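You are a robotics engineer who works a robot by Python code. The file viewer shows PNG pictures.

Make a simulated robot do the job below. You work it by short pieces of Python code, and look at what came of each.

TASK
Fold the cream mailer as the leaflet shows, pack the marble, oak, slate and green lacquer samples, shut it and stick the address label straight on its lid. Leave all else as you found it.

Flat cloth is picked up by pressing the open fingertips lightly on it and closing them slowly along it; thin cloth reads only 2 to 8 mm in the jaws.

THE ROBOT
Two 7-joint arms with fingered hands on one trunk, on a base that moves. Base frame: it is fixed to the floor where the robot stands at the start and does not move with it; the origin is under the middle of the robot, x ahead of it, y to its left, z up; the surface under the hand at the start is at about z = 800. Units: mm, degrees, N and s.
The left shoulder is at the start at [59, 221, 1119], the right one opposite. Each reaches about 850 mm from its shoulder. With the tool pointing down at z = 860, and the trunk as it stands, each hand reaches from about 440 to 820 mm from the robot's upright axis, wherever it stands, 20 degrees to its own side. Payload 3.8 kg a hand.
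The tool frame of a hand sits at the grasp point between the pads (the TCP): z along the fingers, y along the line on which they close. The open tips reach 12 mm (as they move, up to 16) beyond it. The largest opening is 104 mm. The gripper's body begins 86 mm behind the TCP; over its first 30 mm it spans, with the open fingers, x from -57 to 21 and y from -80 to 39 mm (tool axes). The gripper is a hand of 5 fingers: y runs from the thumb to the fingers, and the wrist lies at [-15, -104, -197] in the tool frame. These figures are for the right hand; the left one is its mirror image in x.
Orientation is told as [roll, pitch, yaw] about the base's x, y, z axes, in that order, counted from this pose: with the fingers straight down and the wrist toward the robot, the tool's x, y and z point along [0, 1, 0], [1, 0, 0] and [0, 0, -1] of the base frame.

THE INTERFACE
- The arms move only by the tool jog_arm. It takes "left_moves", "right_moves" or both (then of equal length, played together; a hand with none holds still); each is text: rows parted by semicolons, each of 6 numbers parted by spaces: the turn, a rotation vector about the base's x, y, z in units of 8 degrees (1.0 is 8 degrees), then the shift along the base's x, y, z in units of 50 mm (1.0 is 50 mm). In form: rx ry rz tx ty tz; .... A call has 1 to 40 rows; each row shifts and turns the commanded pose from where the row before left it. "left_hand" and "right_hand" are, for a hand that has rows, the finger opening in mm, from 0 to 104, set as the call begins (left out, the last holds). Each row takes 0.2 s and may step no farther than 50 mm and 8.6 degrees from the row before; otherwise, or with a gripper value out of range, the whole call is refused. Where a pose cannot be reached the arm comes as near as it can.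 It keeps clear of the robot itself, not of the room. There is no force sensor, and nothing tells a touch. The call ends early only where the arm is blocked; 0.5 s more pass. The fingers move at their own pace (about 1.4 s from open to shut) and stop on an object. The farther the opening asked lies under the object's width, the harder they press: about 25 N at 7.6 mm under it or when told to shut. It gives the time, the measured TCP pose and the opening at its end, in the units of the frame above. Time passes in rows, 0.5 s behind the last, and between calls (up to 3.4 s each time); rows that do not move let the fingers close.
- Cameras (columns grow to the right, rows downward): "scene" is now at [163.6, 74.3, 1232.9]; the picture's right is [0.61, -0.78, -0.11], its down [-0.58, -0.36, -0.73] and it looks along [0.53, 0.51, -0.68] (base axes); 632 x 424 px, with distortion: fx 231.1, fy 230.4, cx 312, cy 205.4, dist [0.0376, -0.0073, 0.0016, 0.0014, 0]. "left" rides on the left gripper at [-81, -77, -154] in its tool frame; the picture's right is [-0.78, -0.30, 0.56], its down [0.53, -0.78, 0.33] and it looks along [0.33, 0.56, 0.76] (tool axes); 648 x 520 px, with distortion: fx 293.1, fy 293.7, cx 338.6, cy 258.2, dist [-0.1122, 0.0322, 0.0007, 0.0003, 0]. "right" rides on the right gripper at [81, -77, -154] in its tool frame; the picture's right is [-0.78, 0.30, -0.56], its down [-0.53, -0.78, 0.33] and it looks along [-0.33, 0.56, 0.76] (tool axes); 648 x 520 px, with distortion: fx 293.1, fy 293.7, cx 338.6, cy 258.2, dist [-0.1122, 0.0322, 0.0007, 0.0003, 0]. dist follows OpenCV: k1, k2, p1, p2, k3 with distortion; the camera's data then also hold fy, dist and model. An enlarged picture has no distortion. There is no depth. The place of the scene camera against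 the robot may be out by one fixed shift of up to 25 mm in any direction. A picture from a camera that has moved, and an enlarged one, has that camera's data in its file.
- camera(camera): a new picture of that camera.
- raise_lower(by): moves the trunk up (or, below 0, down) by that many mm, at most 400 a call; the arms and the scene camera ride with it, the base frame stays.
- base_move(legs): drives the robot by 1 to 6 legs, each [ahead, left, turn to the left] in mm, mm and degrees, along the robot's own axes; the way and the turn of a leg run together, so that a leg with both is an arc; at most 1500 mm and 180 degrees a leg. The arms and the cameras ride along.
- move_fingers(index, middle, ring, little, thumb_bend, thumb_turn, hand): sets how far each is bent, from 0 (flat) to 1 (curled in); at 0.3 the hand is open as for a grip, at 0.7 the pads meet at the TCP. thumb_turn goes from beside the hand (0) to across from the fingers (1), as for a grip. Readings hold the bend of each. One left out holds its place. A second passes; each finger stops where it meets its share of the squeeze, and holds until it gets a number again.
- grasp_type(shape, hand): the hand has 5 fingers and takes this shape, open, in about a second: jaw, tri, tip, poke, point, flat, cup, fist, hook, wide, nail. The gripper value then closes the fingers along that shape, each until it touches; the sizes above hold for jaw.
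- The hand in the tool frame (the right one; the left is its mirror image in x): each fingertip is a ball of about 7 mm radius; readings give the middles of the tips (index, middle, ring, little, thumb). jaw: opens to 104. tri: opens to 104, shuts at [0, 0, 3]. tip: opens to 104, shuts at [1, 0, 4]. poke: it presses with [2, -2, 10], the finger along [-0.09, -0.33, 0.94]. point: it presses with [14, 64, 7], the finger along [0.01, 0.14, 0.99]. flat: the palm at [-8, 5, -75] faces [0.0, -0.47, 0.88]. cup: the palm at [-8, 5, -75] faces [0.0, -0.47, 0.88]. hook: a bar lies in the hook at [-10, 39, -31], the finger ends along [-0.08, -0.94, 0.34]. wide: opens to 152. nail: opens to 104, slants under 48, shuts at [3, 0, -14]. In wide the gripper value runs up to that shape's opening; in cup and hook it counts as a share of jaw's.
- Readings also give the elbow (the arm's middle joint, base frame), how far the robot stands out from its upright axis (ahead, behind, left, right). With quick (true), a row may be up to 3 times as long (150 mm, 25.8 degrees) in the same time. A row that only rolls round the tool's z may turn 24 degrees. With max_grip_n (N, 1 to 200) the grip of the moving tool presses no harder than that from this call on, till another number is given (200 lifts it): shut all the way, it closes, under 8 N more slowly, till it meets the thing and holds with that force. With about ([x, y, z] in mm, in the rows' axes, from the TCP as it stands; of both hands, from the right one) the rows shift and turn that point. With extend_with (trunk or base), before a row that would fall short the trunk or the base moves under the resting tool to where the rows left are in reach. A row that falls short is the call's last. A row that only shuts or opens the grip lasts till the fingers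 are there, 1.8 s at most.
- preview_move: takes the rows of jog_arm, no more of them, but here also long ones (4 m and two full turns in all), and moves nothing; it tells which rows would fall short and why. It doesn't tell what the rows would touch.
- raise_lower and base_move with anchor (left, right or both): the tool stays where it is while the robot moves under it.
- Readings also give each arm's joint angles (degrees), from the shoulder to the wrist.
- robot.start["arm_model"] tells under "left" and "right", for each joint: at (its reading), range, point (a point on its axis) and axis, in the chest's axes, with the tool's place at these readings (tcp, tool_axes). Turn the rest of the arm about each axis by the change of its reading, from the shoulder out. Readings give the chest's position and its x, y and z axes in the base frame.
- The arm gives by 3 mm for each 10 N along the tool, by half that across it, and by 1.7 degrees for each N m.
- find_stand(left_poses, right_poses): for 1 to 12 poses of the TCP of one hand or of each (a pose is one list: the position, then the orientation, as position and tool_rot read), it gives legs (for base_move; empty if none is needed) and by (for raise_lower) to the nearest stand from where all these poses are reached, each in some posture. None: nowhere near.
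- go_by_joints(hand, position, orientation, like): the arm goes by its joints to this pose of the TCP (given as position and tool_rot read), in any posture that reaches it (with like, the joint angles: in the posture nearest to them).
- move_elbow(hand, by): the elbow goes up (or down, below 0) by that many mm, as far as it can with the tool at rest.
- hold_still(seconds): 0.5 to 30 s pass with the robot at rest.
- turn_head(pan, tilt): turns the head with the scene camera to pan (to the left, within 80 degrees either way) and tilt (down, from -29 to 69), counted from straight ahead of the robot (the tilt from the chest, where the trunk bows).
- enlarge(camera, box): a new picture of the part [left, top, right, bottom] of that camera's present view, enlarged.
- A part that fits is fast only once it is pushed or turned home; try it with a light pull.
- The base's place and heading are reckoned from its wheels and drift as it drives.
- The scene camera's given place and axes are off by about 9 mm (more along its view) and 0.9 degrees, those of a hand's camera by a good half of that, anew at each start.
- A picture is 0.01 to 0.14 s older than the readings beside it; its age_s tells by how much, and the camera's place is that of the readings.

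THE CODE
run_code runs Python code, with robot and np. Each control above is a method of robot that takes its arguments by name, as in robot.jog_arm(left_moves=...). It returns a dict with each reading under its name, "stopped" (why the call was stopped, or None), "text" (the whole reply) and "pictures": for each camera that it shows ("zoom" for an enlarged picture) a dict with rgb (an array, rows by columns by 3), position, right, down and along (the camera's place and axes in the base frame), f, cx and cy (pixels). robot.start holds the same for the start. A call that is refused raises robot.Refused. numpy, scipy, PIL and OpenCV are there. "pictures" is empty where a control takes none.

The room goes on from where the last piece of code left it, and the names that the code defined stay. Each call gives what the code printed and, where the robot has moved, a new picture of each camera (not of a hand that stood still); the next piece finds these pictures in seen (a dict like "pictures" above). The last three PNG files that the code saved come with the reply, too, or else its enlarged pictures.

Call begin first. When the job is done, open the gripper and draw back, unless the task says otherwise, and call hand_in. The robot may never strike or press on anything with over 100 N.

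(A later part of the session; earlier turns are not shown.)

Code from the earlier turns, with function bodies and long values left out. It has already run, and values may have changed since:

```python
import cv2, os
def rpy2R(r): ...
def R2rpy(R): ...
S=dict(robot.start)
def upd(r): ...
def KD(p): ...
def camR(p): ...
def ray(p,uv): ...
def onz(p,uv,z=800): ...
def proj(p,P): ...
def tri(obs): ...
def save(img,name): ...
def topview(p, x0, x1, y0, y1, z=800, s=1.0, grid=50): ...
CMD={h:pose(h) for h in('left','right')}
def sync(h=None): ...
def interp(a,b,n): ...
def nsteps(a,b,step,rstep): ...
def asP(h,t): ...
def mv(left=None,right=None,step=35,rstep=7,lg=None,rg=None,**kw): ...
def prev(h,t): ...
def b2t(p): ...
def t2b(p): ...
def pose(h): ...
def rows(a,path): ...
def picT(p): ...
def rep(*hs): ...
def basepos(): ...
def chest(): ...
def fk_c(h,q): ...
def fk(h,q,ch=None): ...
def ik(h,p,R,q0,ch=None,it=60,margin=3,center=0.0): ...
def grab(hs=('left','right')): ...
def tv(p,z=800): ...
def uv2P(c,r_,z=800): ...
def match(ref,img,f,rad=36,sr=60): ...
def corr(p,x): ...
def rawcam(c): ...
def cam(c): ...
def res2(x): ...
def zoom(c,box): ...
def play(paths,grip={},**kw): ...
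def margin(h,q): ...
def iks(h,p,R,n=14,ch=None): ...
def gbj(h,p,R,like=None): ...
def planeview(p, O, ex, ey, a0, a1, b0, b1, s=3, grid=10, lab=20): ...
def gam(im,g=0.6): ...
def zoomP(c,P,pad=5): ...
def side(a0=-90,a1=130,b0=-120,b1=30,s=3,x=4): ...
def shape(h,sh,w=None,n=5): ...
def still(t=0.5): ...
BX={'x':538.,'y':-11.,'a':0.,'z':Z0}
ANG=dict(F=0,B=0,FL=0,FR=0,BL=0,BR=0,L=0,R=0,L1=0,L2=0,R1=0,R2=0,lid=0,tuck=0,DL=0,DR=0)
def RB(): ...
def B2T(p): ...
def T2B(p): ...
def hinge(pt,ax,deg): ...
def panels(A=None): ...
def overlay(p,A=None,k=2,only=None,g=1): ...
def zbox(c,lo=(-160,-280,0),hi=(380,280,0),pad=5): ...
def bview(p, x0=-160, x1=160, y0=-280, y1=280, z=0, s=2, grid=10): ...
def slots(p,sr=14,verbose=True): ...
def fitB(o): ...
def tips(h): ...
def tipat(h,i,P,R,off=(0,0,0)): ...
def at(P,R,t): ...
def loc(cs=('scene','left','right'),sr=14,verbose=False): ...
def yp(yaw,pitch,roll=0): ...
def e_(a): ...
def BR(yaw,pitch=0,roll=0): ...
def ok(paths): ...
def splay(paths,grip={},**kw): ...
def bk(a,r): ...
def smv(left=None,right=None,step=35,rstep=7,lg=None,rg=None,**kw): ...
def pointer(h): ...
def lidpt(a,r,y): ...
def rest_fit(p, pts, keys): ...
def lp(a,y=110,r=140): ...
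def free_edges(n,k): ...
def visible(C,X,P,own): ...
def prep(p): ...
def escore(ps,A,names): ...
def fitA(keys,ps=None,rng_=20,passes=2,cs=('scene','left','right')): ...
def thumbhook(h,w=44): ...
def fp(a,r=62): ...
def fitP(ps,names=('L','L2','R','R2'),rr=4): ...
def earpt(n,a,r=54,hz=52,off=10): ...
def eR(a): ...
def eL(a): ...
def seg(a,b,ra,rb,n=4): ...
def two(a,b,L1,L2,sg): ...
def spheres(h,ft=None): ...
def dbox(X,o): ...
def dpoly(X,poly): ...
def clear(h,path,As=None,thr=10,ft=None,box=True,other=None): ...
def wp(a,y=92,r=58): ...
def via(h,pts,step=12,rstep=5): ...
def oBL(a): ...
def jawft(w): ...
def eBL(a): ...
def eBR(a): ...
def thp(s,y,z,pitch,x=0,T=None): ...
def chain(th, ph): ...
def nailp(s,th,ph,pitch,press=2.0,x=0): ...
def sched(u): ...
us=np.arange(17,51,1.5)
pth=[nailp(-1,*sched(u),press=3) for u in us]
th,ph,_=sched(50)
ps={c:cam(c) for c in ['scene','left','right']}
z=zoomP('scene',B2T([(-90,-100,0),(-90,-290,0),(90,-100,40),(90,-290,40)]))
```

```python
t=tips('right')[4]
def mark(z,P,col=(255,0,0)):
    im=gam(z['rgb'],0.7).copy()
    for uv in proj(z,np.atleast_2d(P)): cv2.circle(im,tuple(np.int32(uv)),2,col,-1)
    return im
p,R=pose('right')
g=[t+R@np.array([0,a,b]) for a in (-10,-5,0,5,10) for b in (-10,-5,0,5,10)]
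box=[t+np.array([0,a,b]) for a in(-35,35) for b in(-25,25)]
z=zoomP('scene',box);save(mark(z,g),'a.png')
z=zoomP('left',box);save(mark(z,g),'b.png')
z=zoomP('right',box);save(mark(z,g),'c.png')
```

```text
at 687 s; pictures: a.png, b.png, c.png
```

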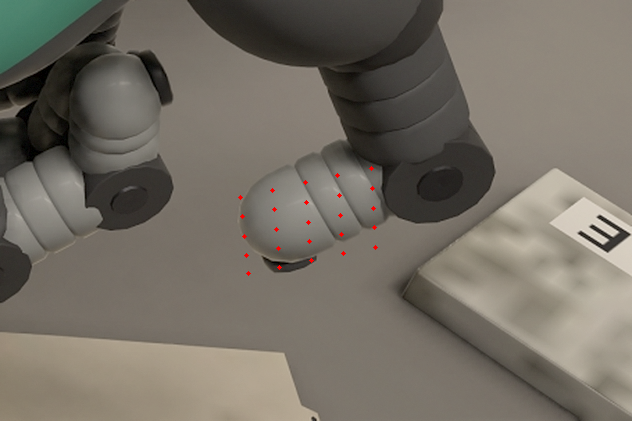

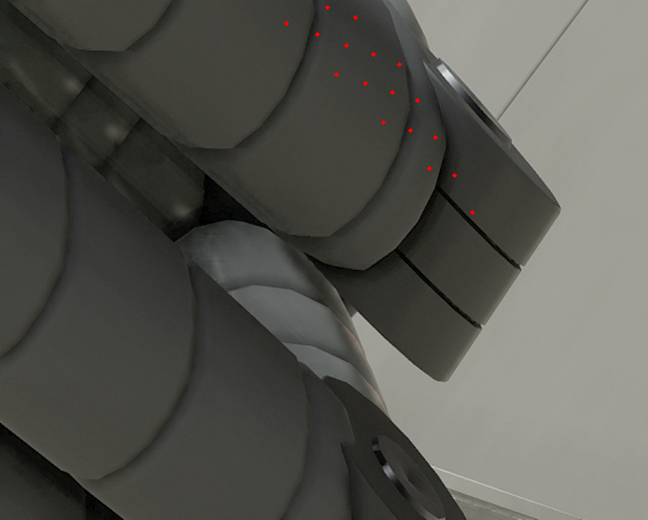

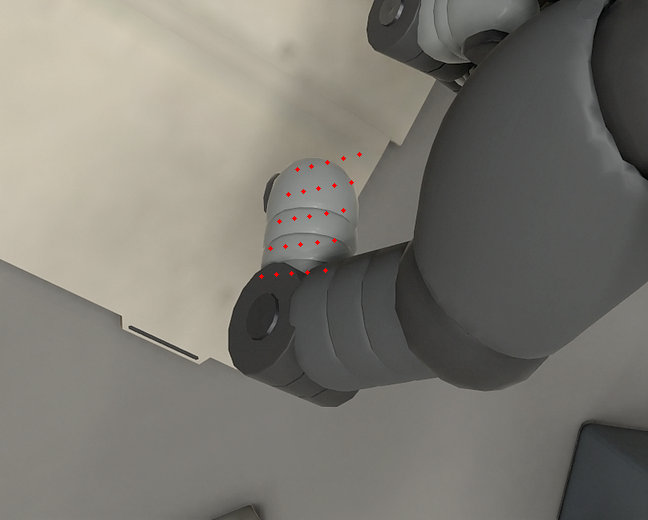

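```python
ANG.update(R=0,R1=0,R2=0)
fitP([prep(p) for p in ps.values()])
def edgep(s,ph,pitch=-1,itf=4.0,x=0):
    a=np.radians(ph);d=np.array([np.cos(a),np.sin(a)]);n=np.array([-d[1],d[0]])
    e=chain(0,ph)[2]-1.5*n
    b=e+np.array([7,6.0])-itf*d
    return thp(s,b[0],b[1],pitch,x)
pth=via('right',[thp(-1,284,50,5),thp(-1,283,9,-1)],step=14)+[thp(-1,282,z,-1) for z in (7,6,5,4.5,4.5)]+[thp(-1,y,4.5,-1) for y in np.arange(280,268.4,-1.5)]+[edgep(-1,0)]*2
splay({'right':pth});still(0.5);rep('right');print(T2B(tips('right'))[4].round(1),S['right_fingertips'][4])
z=zoomP('right',B2T([(-45,-245,0),(-45,-310,0),(45,-245,0),(45,-310,0)]));save(overlay(z,k=1,only=['R2']),'a.png')
```

```text
box {'x': 505.9, 'y': -8.6, 'a': -3.3, 'z': 804.2}
right [ 492.5 -249.5  793.8] [-0.1 -0.4 86.6] err [-0.3 -1.8 -0.2] [-0.6 -0.1 -0.1] w 35.4 q [ 43  59 -38  98  98 -74 -64]
right [ 492.5 -249.5  793.8] [-0.1 -0.4 86.6] err [-0.3 -1.8 -0.2] [-0.6 -0.1 -0.1] w 35.4 q [ 43  59 -38  98  98 -74 -64]
[  -1.  -272.2    4.1] [1.4, -30.8, -14.7]
at 693 s; pictures: scene, right, a.png
```

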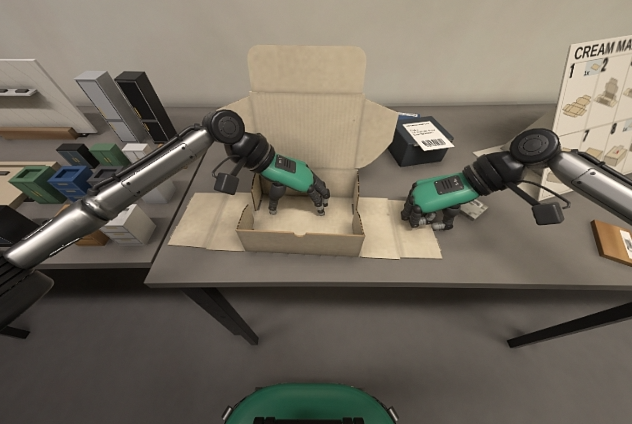

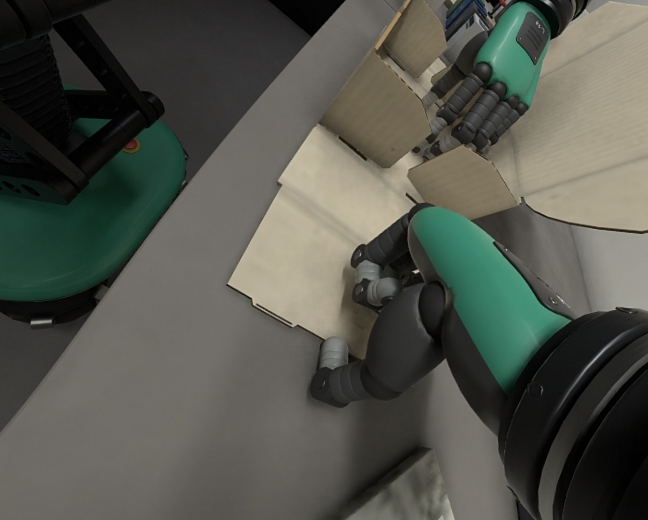

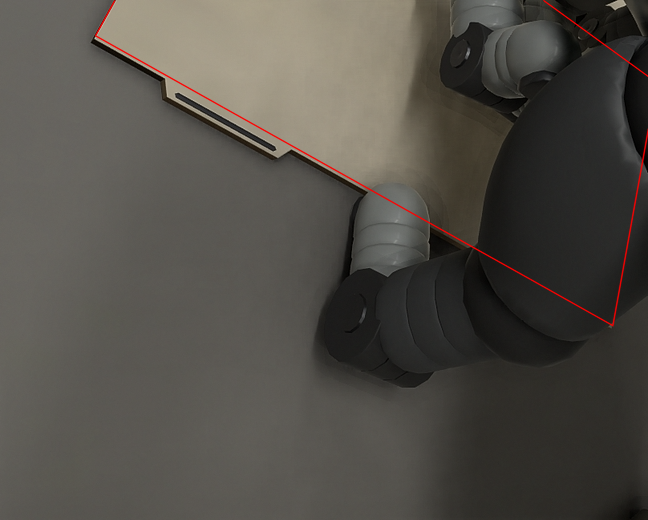

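```python
phs=list(np.arange(0.8,8.1,0.8))+list(np.arange(10,36,1.5))
splay({'right':[edgep(-1,p,itf=np.interp(p,[0,15],[4.3,5])) for p in phs]});still(0.5);rep('right');print(T2B(tips('right'))[4].round(1),S['right_fingertips'][4])
ANG.update(R=0,R1=17.5,R2=17.5)
z=zoomP('scene',B2T([(-90,-100,0),(-90,-290,0),(90,-100,80),(90,-290,80)]));save(overlay(z,k=1,only=['R','R1','R2']),'a.png')
z=zoomP('right',B2T([(-75,-225,30),(-75,-290,30),(45,-225,30),(45,-290,30)]));save(overlay(z,k=1,only=['R2']),'b.png')
```

```text
right [ 494.2 -233.5  833.9] [ 0.  -0.7 86.6] err [ 0.6  1.3 -1.3] [-0.3  0.  -0.1] w 34.0 q [ 46  59 -37 102  98 -78 -59]
right [ 494.2 -233.6  833.7] [ 0.  -0.7 86.5] err [ 0.7  1.2 -1.5] [-0.3  0.  -0.2] w 34.0 q [ 46  59 -37 102  98 -78 -59]
[  -0.1 -255.4   44. ] [1.3, -29.9, -14.8]
at 699 s; pictures: scene, right, a.png, b.png
```

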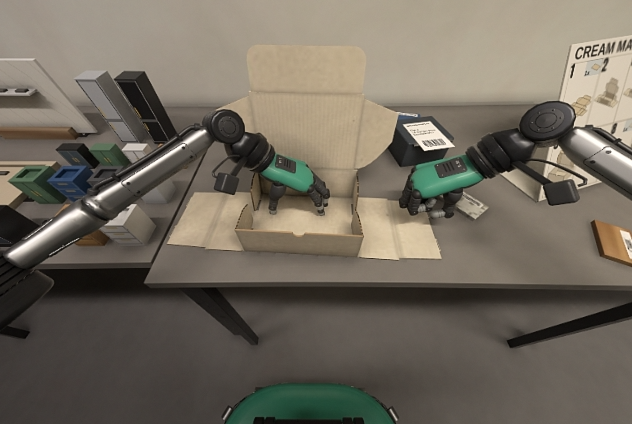

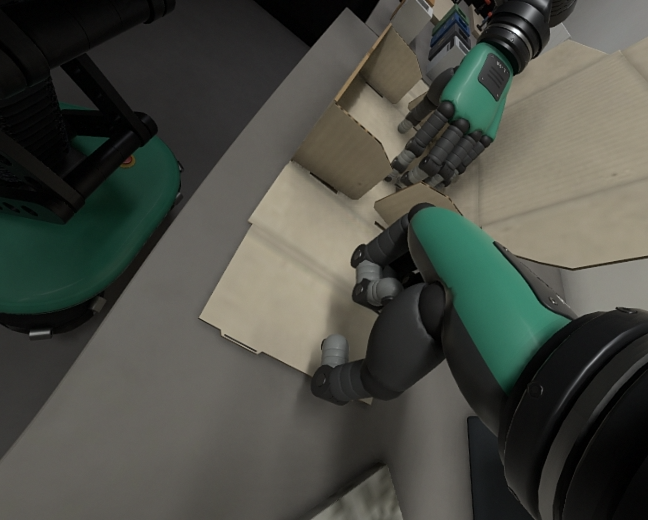

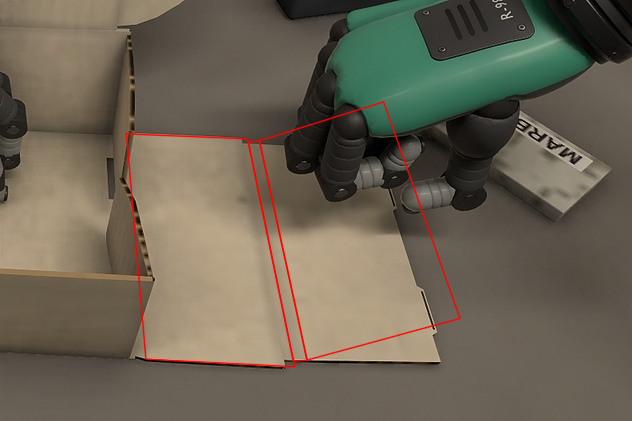

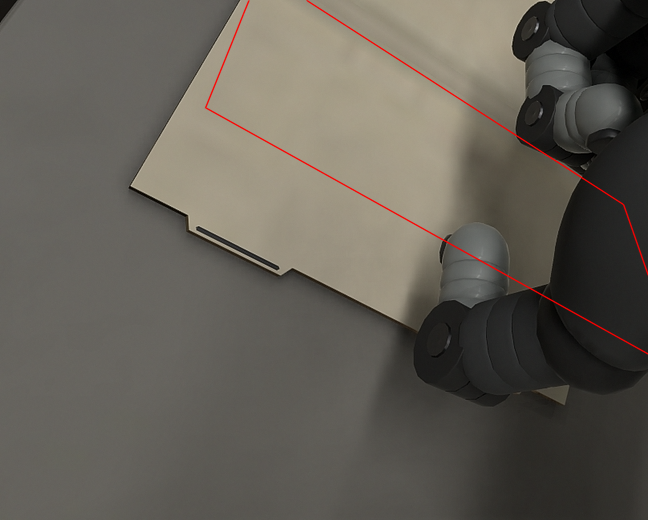

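```python
ANG.update(R=0,R1=0,R2=0)
smv(right=thp(-1,286,35,3),step=12)
shape('right','nail',44);still(0.5);print(S['right_fingertips'],S['right_bend'])
ps={c:cam(c) for c in ['scene','left','right']}
fitP([prep(p) for p in ps.values()])
THR=np.array(S['right_fingertips'][4])
pth=via('right',[thp(-1,279,10,3.5)],step=8)+[thp(-1,277,z,3.5) for z in (8,7,6,5,4.6,4.6)]
splay({'right':pth});still(0.5);rep('right');print(T2B(tips('right')).round(1),S['right_fingertips'])
z=zoomP('scene',B2T([(-40,-200,0),(-40,-320,0),(40,-200,40),(40,-320,40)]));save(gam(z['rgb'],0.7),'a.png')
```

```text
right [ 490.7 -264.8  821.3] [-0.4  2.9 86.6] err [-1.1  0.9 -1.2] [ 0.1 -0.4 -0.1] w 34.0 q [ 45  61 -37 101  97 -78 -62]
[[0.5, 29.3, -13.2], [-8.9, -3.9, -46.9], [-24.9, -6.5, -55.8], [-35.6, -8.3, -62.0], [0.8, -30.1, -14.9]] [0.62, 0.93, 0.95, 0.96, 0.4, 1.0]
box {'x': 506.4, 'y': -5.4, 'a': -3.6, 'z': 804.2}
right [ 493.6 -251.6  795.7] [-0.1  2.9 86.7] err [2.  1.2 3.6] [ 0.6 -0.1  0.3] w 42.9 q [ 44  58 -39  99  94 -76 -62]
right [ 492.1 -251.6  797.5] [-0.2  2.9 86.8] err [0.5 1.2 5.4] [ 0.6 -0.2  0.4] w 42.9 q [ 44  58 -39  99  94 -76 -62]
[[   0.3 -219.1    5.4]
 [  10.  -248.1   40.4]
 [  26.  -250.1   49.5]
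 [  37.2 -251.2   55.2]
 [   0.6 -276.     9.7]] [[0.7, 26.9, -13.5], [-8.9, -3.9, -46.9], [-24.9, -6.5, -55.8], [-36.2, -7.9, -61.4], [0.8, -30.1, -14.9]]
at 707 s; pictures: scene, right, a.png
```

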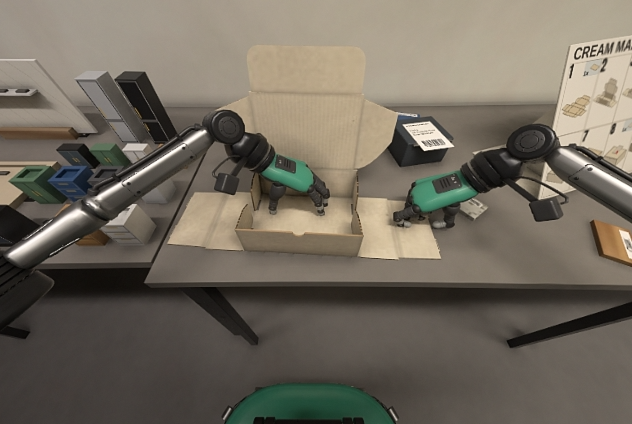

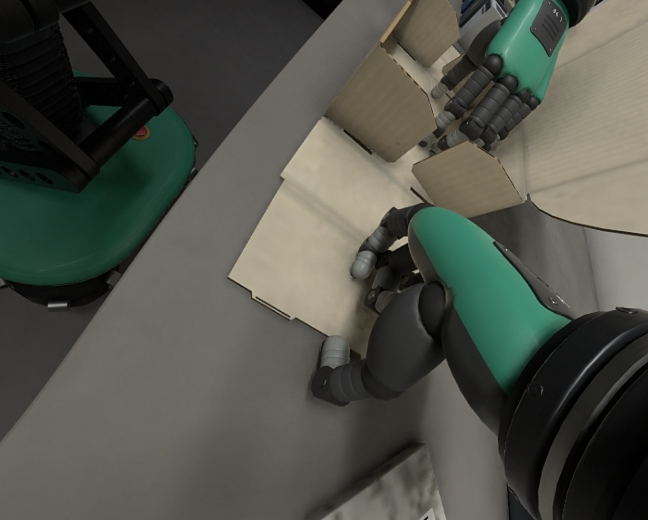

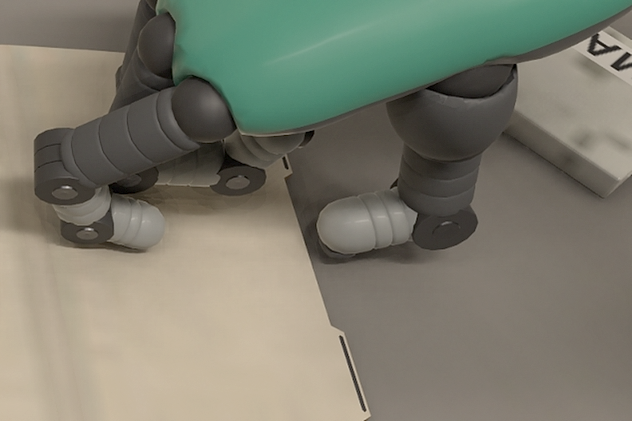

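```python
splay({'right':via('right',[thp(-1,278,14,2),thp(-1,278,12,-5)],step=4,rstep=2.5)+[thp(-1,277,z,-5) for z in (9,7,6,5,4.6,4.6)]});still(0.5);rep('right');print(T2B(tips('right')).round(1),S['right_fingertips'])
z=zoomP('scene',B2T([(-40,-200,0),(-40,-320,0),(40,-200,40),(40,-320,40)]));save(gam(z['rgb'],0.7),'a.png')
play({'right':[CMD['right']]*8},{'right':0},max_grip_n=7);still(0.5);rep('right');print(T2B(tips('right')).round(1),S['right_fingertips'],S['right_bend'])
z=zoomP('scene',B2T([(-40,-200,0),(-40,-320,0),(40,-200,40),(40,-320,40)]));save(gam(z['rgb'],0.7),'b.png')
```

```text
right [ 491.2 -247.7  796.1] [ 0.2 -5.  86.3] err [-0.6  2.9 -0.5] [ 0.   0.2 -0.1] w 43.9 q [ 40  59 -35  97 102 -74 -68]
right [ 491.3 -247.8  796.1] [ 0.1 -5.  86.3] err [-0.5  2.8 -0.5] [ 0.   0.1 -0.1] w 43.2 q [ 40  59 -35  97 102 -74 -68]
[[  -0.1 -215.7    8.2]
 [   9.1 -250.9   38.3]
 [  25.1 -254.3   46.9]
 [  36.4 -256.2   52.3]
 [  -2.1 -273.7    4.5]] [[0.3, 28.6, -13.8], [-8.9, -3.9, -46.9], [-24.9, -6.5, -55.8], [-36.2, -7.9, -61.4], [2.2, -29.5, -15.2]]
right [ 491.5 -251.9  795.7] [ 0.2 -5.  86.3] err [-0.3 -1.3 -0.9] [ 0.   0.2 -0.1] w 0.0 q [ 40  59 -35  97 102 -74 -68]
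[[  -6.1 -251.1    7.4]
 [   8.6 -255.    48.3]
 [  25.8 -257.7   55.4]
 [  37.4 -259.    61. ]
 [  -1.9 -261.3    5. ]] [[6.8, -2.7, -16.2], [-7.8, -3.0, -57.3], [-25.0, -5.0, -64.7], [-36.6, -5.8, -70.4], [2.5, -13.1, -14.7]] [0.79, 1.0, 1.0, 1.0, 0.5, 1.0]
at 714 s; pictures: scene, right, a.png, b.png
```

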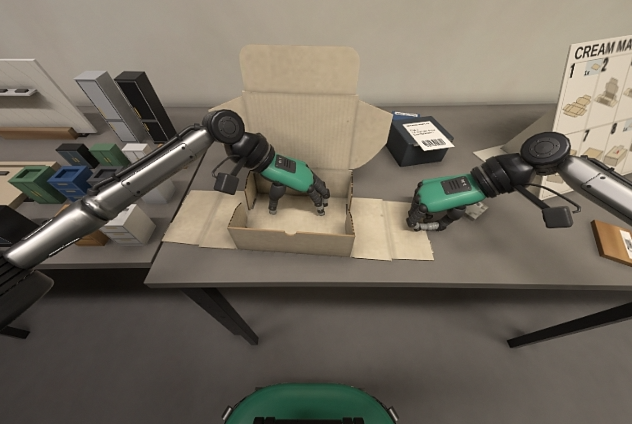

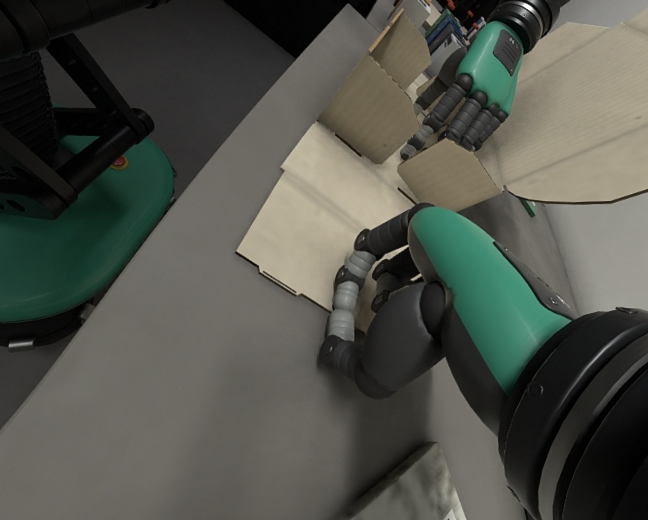

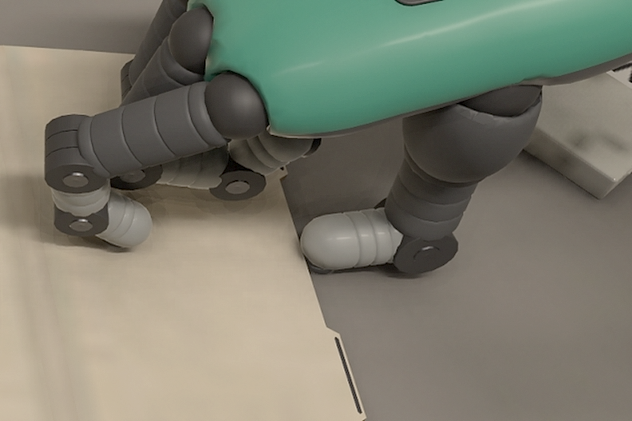

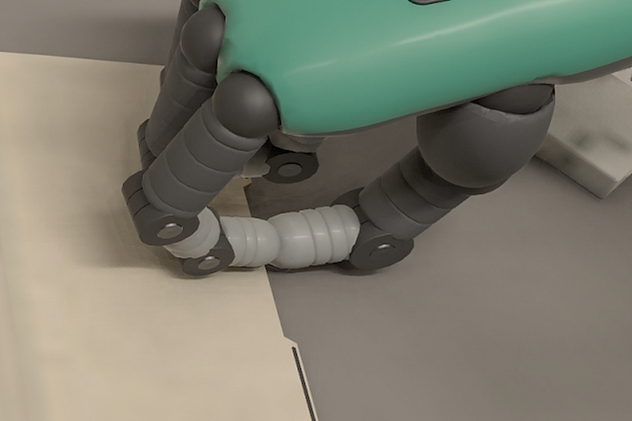

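```python
ps={c:cam(c) for c in ['scene','left','right']}
BX['y']+=11
fitP([prep(p) for p in ps.values()],rr=5)
THR=np.array(S['right_fingertips'][4]);b0=T2B(CMD['right'][0]+CMD['right'][1]@THR);print(b0,T2B(tips('right'))[4])
def edge2(s,th,ph,pitch,off,x=0):
    # off: ball centre from the edge's top corner, in the hand's (back, up) axes
    e=chain(th,ph)[2];a=np.radians(-pitch)
    fw=np.array([-np.cos(a),np.sin(a)]);up=np.array([np.sin(a),np.cos(a)])
    b=e-off[0]*fw+off[1]*up
    return thp(s,b[0],b[1],pitch,x)
o0=-b0[1]-266;print(o0)
phs=list(np.arange(0.8,8.1,0.8))+list(np.arange(10,25,1.5))
pth=[edge2(-1,0,p,-5-np.interp(p,[2,25],[0,22]),(o0-np.interp(p,[0,5,25],[0,1.5,3]),4.6),x=b0[0]) for p in phs]
clear('right',pth,thr=20,box=False)
splay({'right':pth});still(0.3);rep('right');print(T2B(tips('right')).round(1)[[0,4]],S['right_fingertips'])
z=zoomP('scene',B2T([(-80,-170,0),(-80,-320,0),(40,-170,60),(40,-320,60)]));save(gam(z['rgb'],0.7),'a.png')
```

```text
box {'x': 505.4, 'y': 6.6, 'a': -3.9, 'z': 804.2}
[   1.5 -272.     5.9] [   1.3 -273.2    5. ]
5.956595031977258
clear right {'thumb/table': (1, 0), 'index/table': (3, 0), 'middle/table': (17, 0), 'ring/table': (17, 0)}
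right [ 492.8 -241.   827.8] [ -0.2 -25.1  86. ] err [ 0.2 -1.4 -1.6] [-0.5 -0.1 -0.2] w 0.0 q [ 32  59 -27  92 122 -73 -81]
Traceback (most recent call last):
  File "code114", line 15, in <module>
    splay({'right':pth});still(0.3);rep('right');print(T2B(tips('right')).round(1)[[0,4]],S['right_fingertips'])
                         ~~~~~^^^^^
  File "code26", line 35, in still
    def still(t=0.5): return upd(robot.hold_still(seconds=t))
                                 ~~~~~~~~~~~~~~~~^^^^^^^^^^^
Refused: 0.3 is not a number from 0.5 to 30
at 718 s; pictures: scene, right
```

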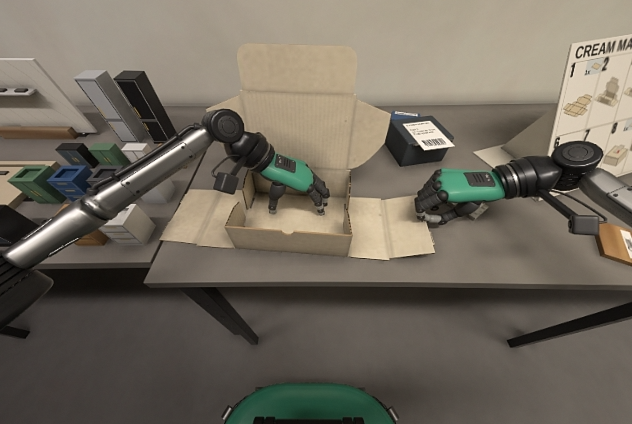

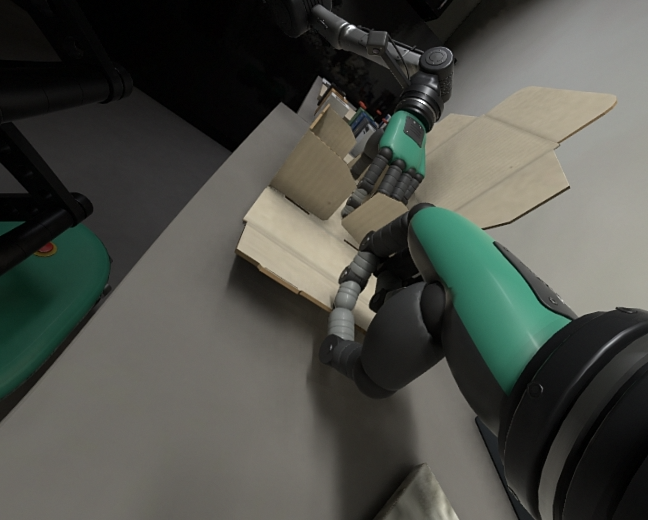

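```python
print(T2B(tips('right')).round(1)[[0,4]],S['right_fingertips'])
z=zoomP('scene',B2T([(-80,-170,0),(-80,-320,0),(40,-170,60),(40,-320,60)]));save(gam(z['rgb'],0.7),'a.png')
phs=list(np.arange(25,62.1,1.5))
pth=[edge2(-1,0,p,np.interp(p,[23.5,50],[-25.6,-38]),(o0-np.interp(p,[23.5,45,62],[2.9,4.5,4.5]),np.interp(p,[23.5,62],[4.6,2.0])),x=b0[0]) for p in phs]
clear('right',pth,thr=25,box=False)
splay({'right':pth});still(0.5);rep('right');print(T2B(tips('right')).round(1)[[0,4]],S['right_fingertips'])
z=zoomP('scene',B2T([(-80,-150,0),(-80,-300,0),(40,-150,90),(40,-300,90)]));save(gam(z['rgb'],0.7),'b.png')
```

```text
[[  -0.7 -255.8   37.9]
 [   1.1 -266.1   32.2]] [[4.9, -1.1, -16.3], [-7.8, -3.1, -56.2], [-24.8, -5.2, -63.4], [-37.7, -5.9, -68.6], [3.1, -12.9, -15.5]]
clear right {'thumb/table': (22, 0)}
right [ 494.7 -202.1  866.4] [ -0.2 -37.9  86.5] err [-0.3  2.1 -1.3] [-0.1 -0.2  0.3] w 0.0 q [ 30  55 -24  92 131 -72 -83]
right [ 494.8 -202.1  866.3] [ -0.2 -37.9  86.5] err [-0.2  2.1 -1.4] [-0.1 -0.2  0.3] w 0.0 q [ 30  55 -24  92 131 -72 -83]
[[  -1.  -219.1   74.5]
 [   0.9 -227.2   67.9]] [[4.6, -0.4, -16.0], [-7.1, -3.0, -57.1], [-25.3, -3.9, -65.9], [-37.2, -5.6, -70.1], [2.8, -10.8, -15.8]]
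at 724 s; pictures: scene, right, a.png, b.png
```

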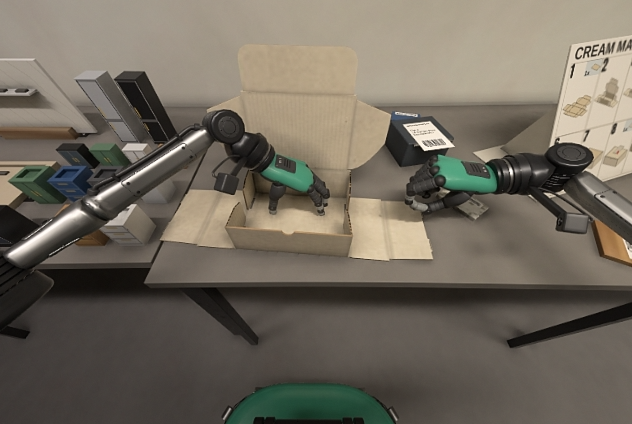

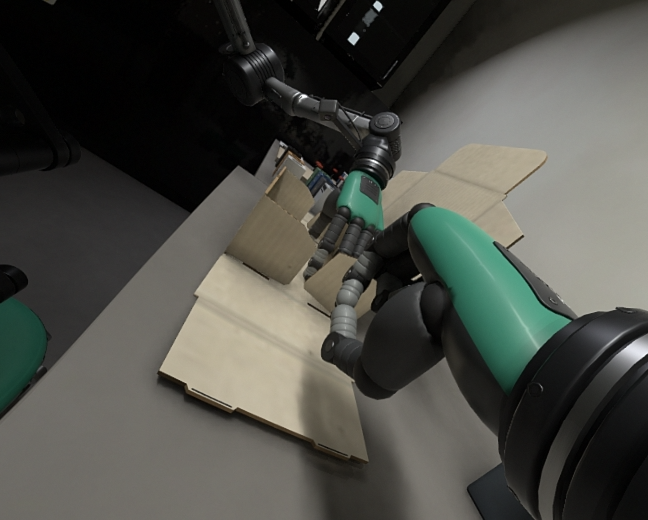

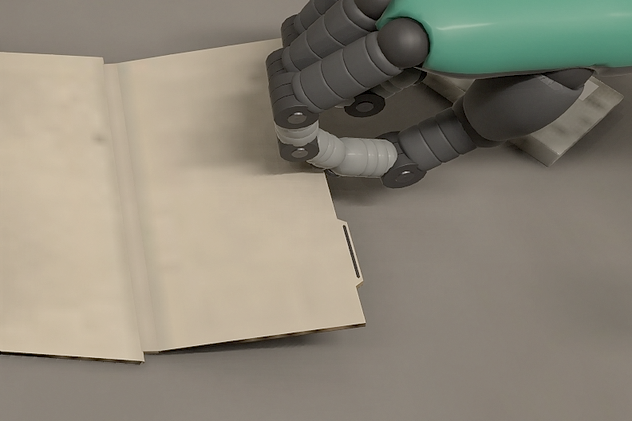

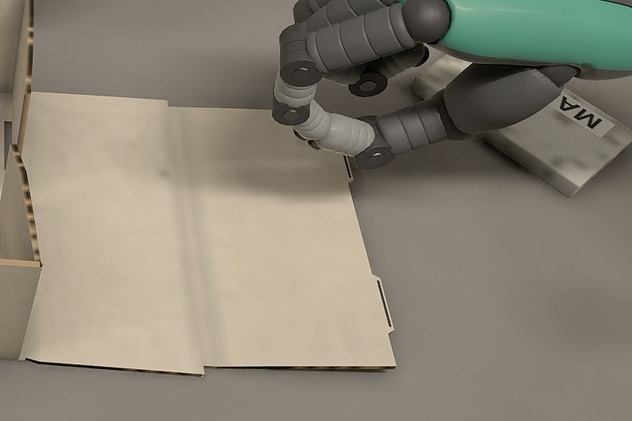

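```python
ps={c:cam(c) for c in ['scene','left','right']}
fitP([prep(p) for p in ps.values()],names=('L','L2','F','R','FR','BR'),rr=4)
ANG.update(R=0,R1=2,R2=2)
zs=[zoomP(c,B2T([(-85,-180,0),(-85,-280,0),(80,-180,10),(80,-280,10)])) for c in ('scene','right')]
fitA(['R2','R','R2'],ps=zs,rng_=6)
print(chain(ANG['R'],ANG['R1']+ANG['R2']))
save(overlay(zs[1],k=2,only=['R','R1','R2']),'a.png')
z=zoomP('right',B2T([(-85,-250,0),(-85,-280,0),(-10,-250,10),(-10,-280,10)]));save(gam(z['rgb'],0.6),'b.png')
```

```text
box {'x': 510.7, 'y': 10.9, 'a': -5.2, 'z': 804.2}
{'R2': 3.0, 'R': 0.0}
(array([187.5,   0. ]), array([194. ,   0.3]), array([265.6,   7.9]))
at 724 s; pictures: a.png, b.png
```

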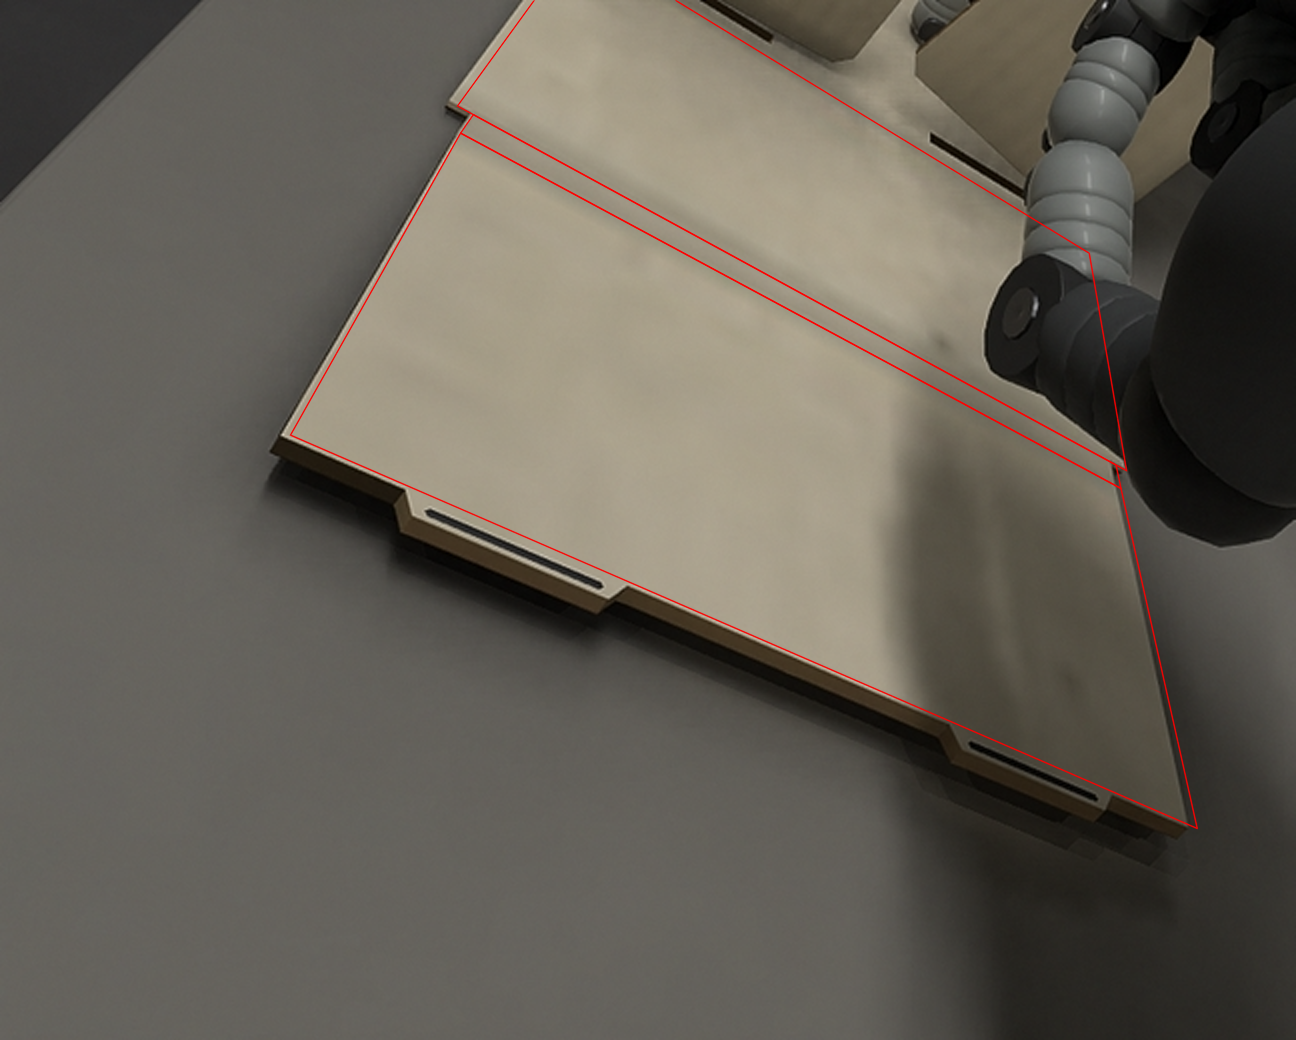

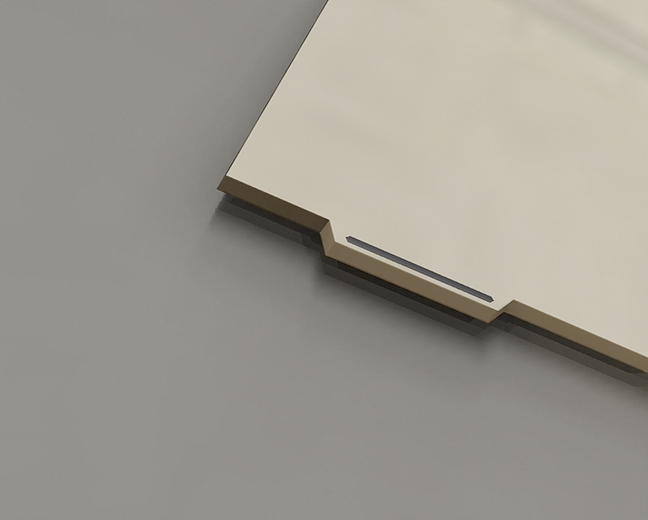

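```python
p,R=CMD['left']
pl=via('left',[(p+[0,0,15],R),(B2T([5,15,120]),BR(-86)),(B2T([-10,200,135]),BR(-86))],step=20)
clear('left',pl)
splay({'left':pl});
pr=via('right',[thp(-1,275,70,-10)],step=15);splay({'right':pr},{'right':44},max_grip_n=200);still(0.5);rep()
ps={c:cam(c) for c in ['scene','left','right']}
fitP([prep(p) for p in ps.values()],names=('L','L2','F','R','FR','BR'),rr=4)
save(topview(ps['left'],370,700,120,420,z=801,s=2.5,grid=20),'a.png');save(overlay(ps['scene']),'b.png')
```

```text
clear left {'index/base': (6, 0), 'little/B': (6, 0), 'middle/base': (7, 0), 'thumb/base': (7, 0)}
left [517.2 211.4 940. ] [  0.   -0.2 -91.2] err [-1.7  0.4  0.8] [-0.2  0.   0. ] w 90.0 q [ 62  54 -36  96 102 -93 -56]
right [ 489.7 -246.5  860.1] [ 0.  -9.7 84.9] err [ 0.1  1.3 -1.9] [-0.3  0.   0.1] w 43.2 q [ 41  64 -31 102 110 -74 -64]
left [517.8 211.9 941.4] [  0.   -0.2 -91.2] err [-1.1  0.9  2.2] [-0.2  0.   0. ] w 90.0 q [ 62  54 -36  96 102 -93 -56]
right [ 489.6 -246.6  861.1] [-0.  -9.8 84.9] err [-0.   1.2 -0.9] [-0.2  0.   0.1] w 43.2 q [ 41  64 -31 101 110 -74 -64]
box {'x': 509.7, 'y': 12.1, 'a': -5.2, 'z': 804.2}
at 730 s; pictures: scene, right, left, a.png, b.png
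```

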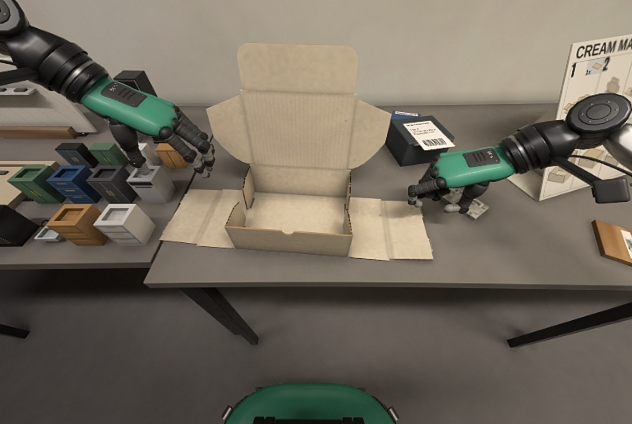

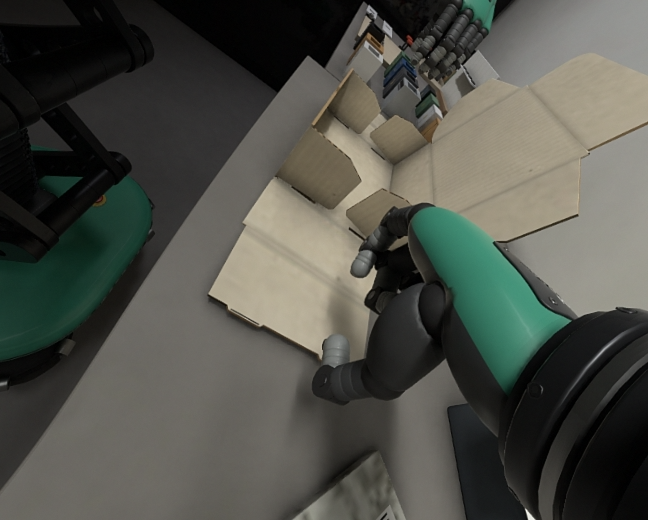

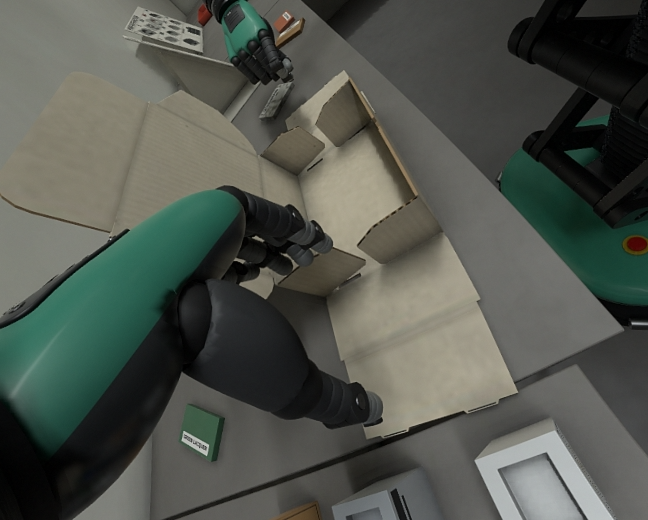

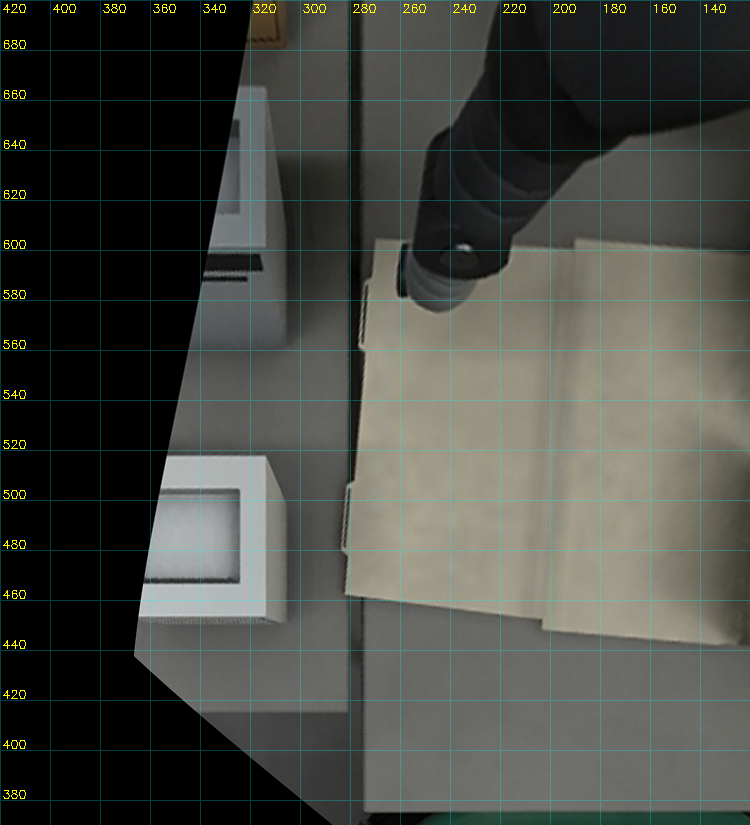

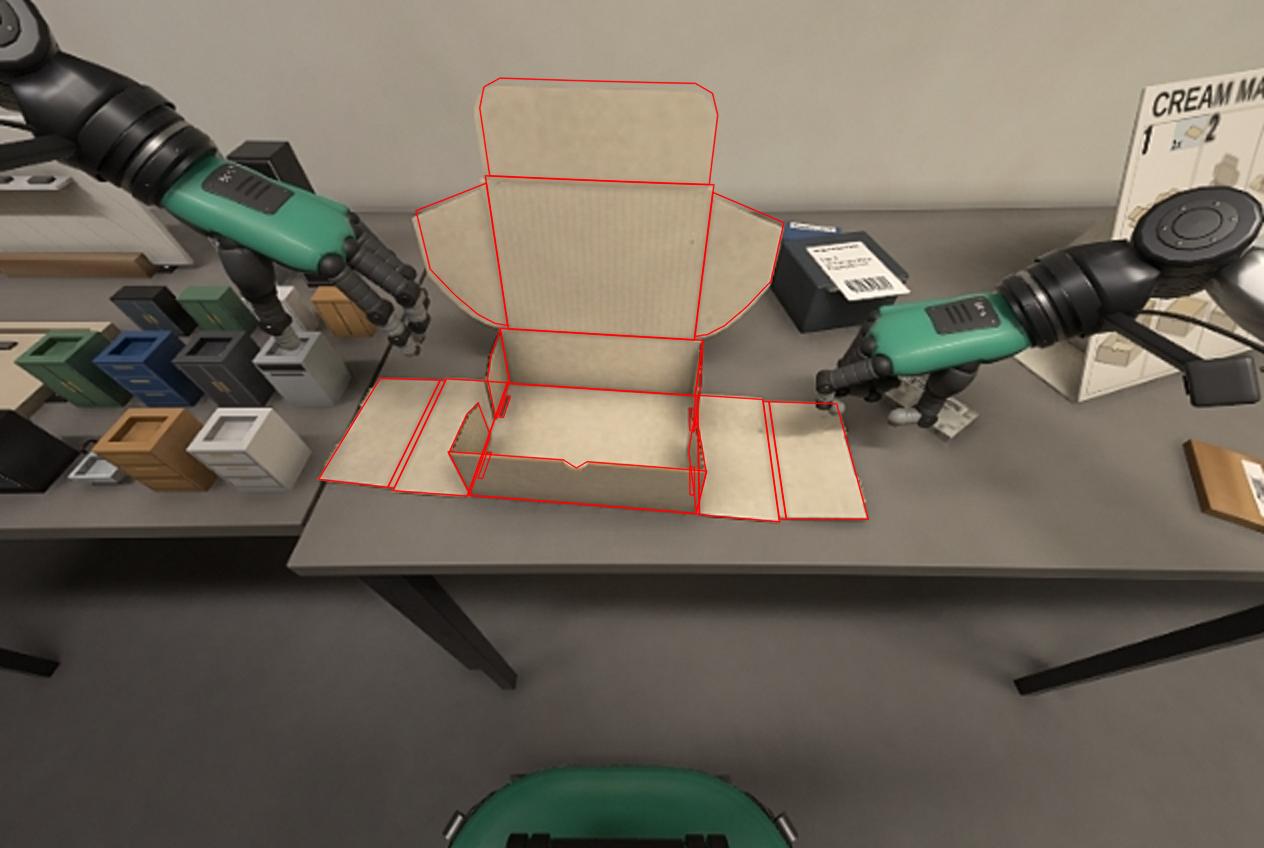

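```python
shape('left','tri',60);print(S['left_fingertips'])
G0=(B2T([-77.5,42,115]),BR(0));G1=(B2T([-77.5,42,54]),BR(0))
pl=via('left',[(B2T([-50,130,135]),BR(-45)),G0],step=20,rstep=6)
pd=interp(G0,G1,6)
clear('left',pl+pd,thr=20)
print(ok({'left':pl+pd}))
splay({'left':pl});rep('left')
```

```text
[[-8.8, 37.2, 3.9], [8.9, 36.6, 3.9], [25.0, -6.9, -55.3], [37.1, -8.0, -60.5], [0.4, -38.1, 3.3]]
clear left {'ring/F': (0, 20), 'little/F': (8, 20)}
None
left [435.6  62.2 921.6] [ 0.3 -0.3 -5. ] err [-0.7  1.2  2.4] [ 0.3 -0.3  0.2] w 59.3 q [  60   41  -54  140   37 -105   67]
left [435.6  62.2 921.6] [ 0.3 -0.3 -5. ] err [-0.7  1.2  2.4] [ 0.3 -0.3  0.2] w 59.3 q [  60   41  -54  140   37 -105   67]
at 736 s; pictures: scene, left
```

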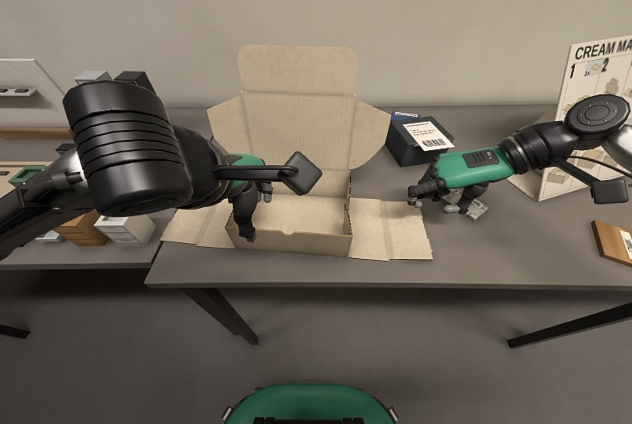

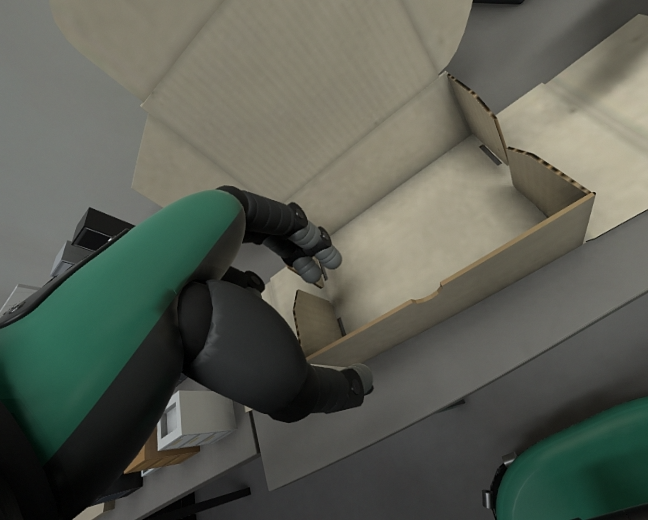

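```python
G1=(B2T([-77.5,42,59]),BR(0))
splay({'left':interp(G0,G1,7)});still(0.5);rep('left')
play({'left':[G1]*8},{'left':0},max_grip_n=12);still(0.5);rep('left');print(T2B(tips('left')).round(1),S['left_fingertips'])
ps={c:cam(c) for c in ['scene','left','right']}
save(overlay(ps['left']),'a.png');save(overlay(ps['right']),'b.png')
```

```text
left [436.3  61.  864.2] [ 0.3 -0.2 -5.1] err [-0.1  0.   1. ] [ 0.3 -0.2  0.1] w 59.3 q [ 55  44 -60 138  29 -97  68]
left [436.2  60.9 864.4] [ 0.3 -0.2 -5.1] err [-0.1 -0.1  1.2] [ 0.3 -0.2  0.1] w 59.3 q [ 55  44 -60 138  29 -97  68]
left [436.3  60.9 864.4] [ 0.3 -0.3 -5. ] err [ 0.  -0.1  1.2] [ 0.3 -0.3  0.2] w 0.0 q [ 55  44 -60 138  29 -97  68]
[[-73.3  32.   56.9]
 [-73.7  51.9  55.8]
 [-83.   66.7 125.9]
 [-83.5  78.7 131.1]
 [-86.8  40.4  57.3]] [[-9.9, 4.1, 3.3], [10.0, 3.8, 4.5], [25.2, -5.1, -65.6], [37.2, -5.5, -70.7], [-1.5, -9.3, 2.9]]
at 743 s; pictures: scene, left, a.png, b.png
```

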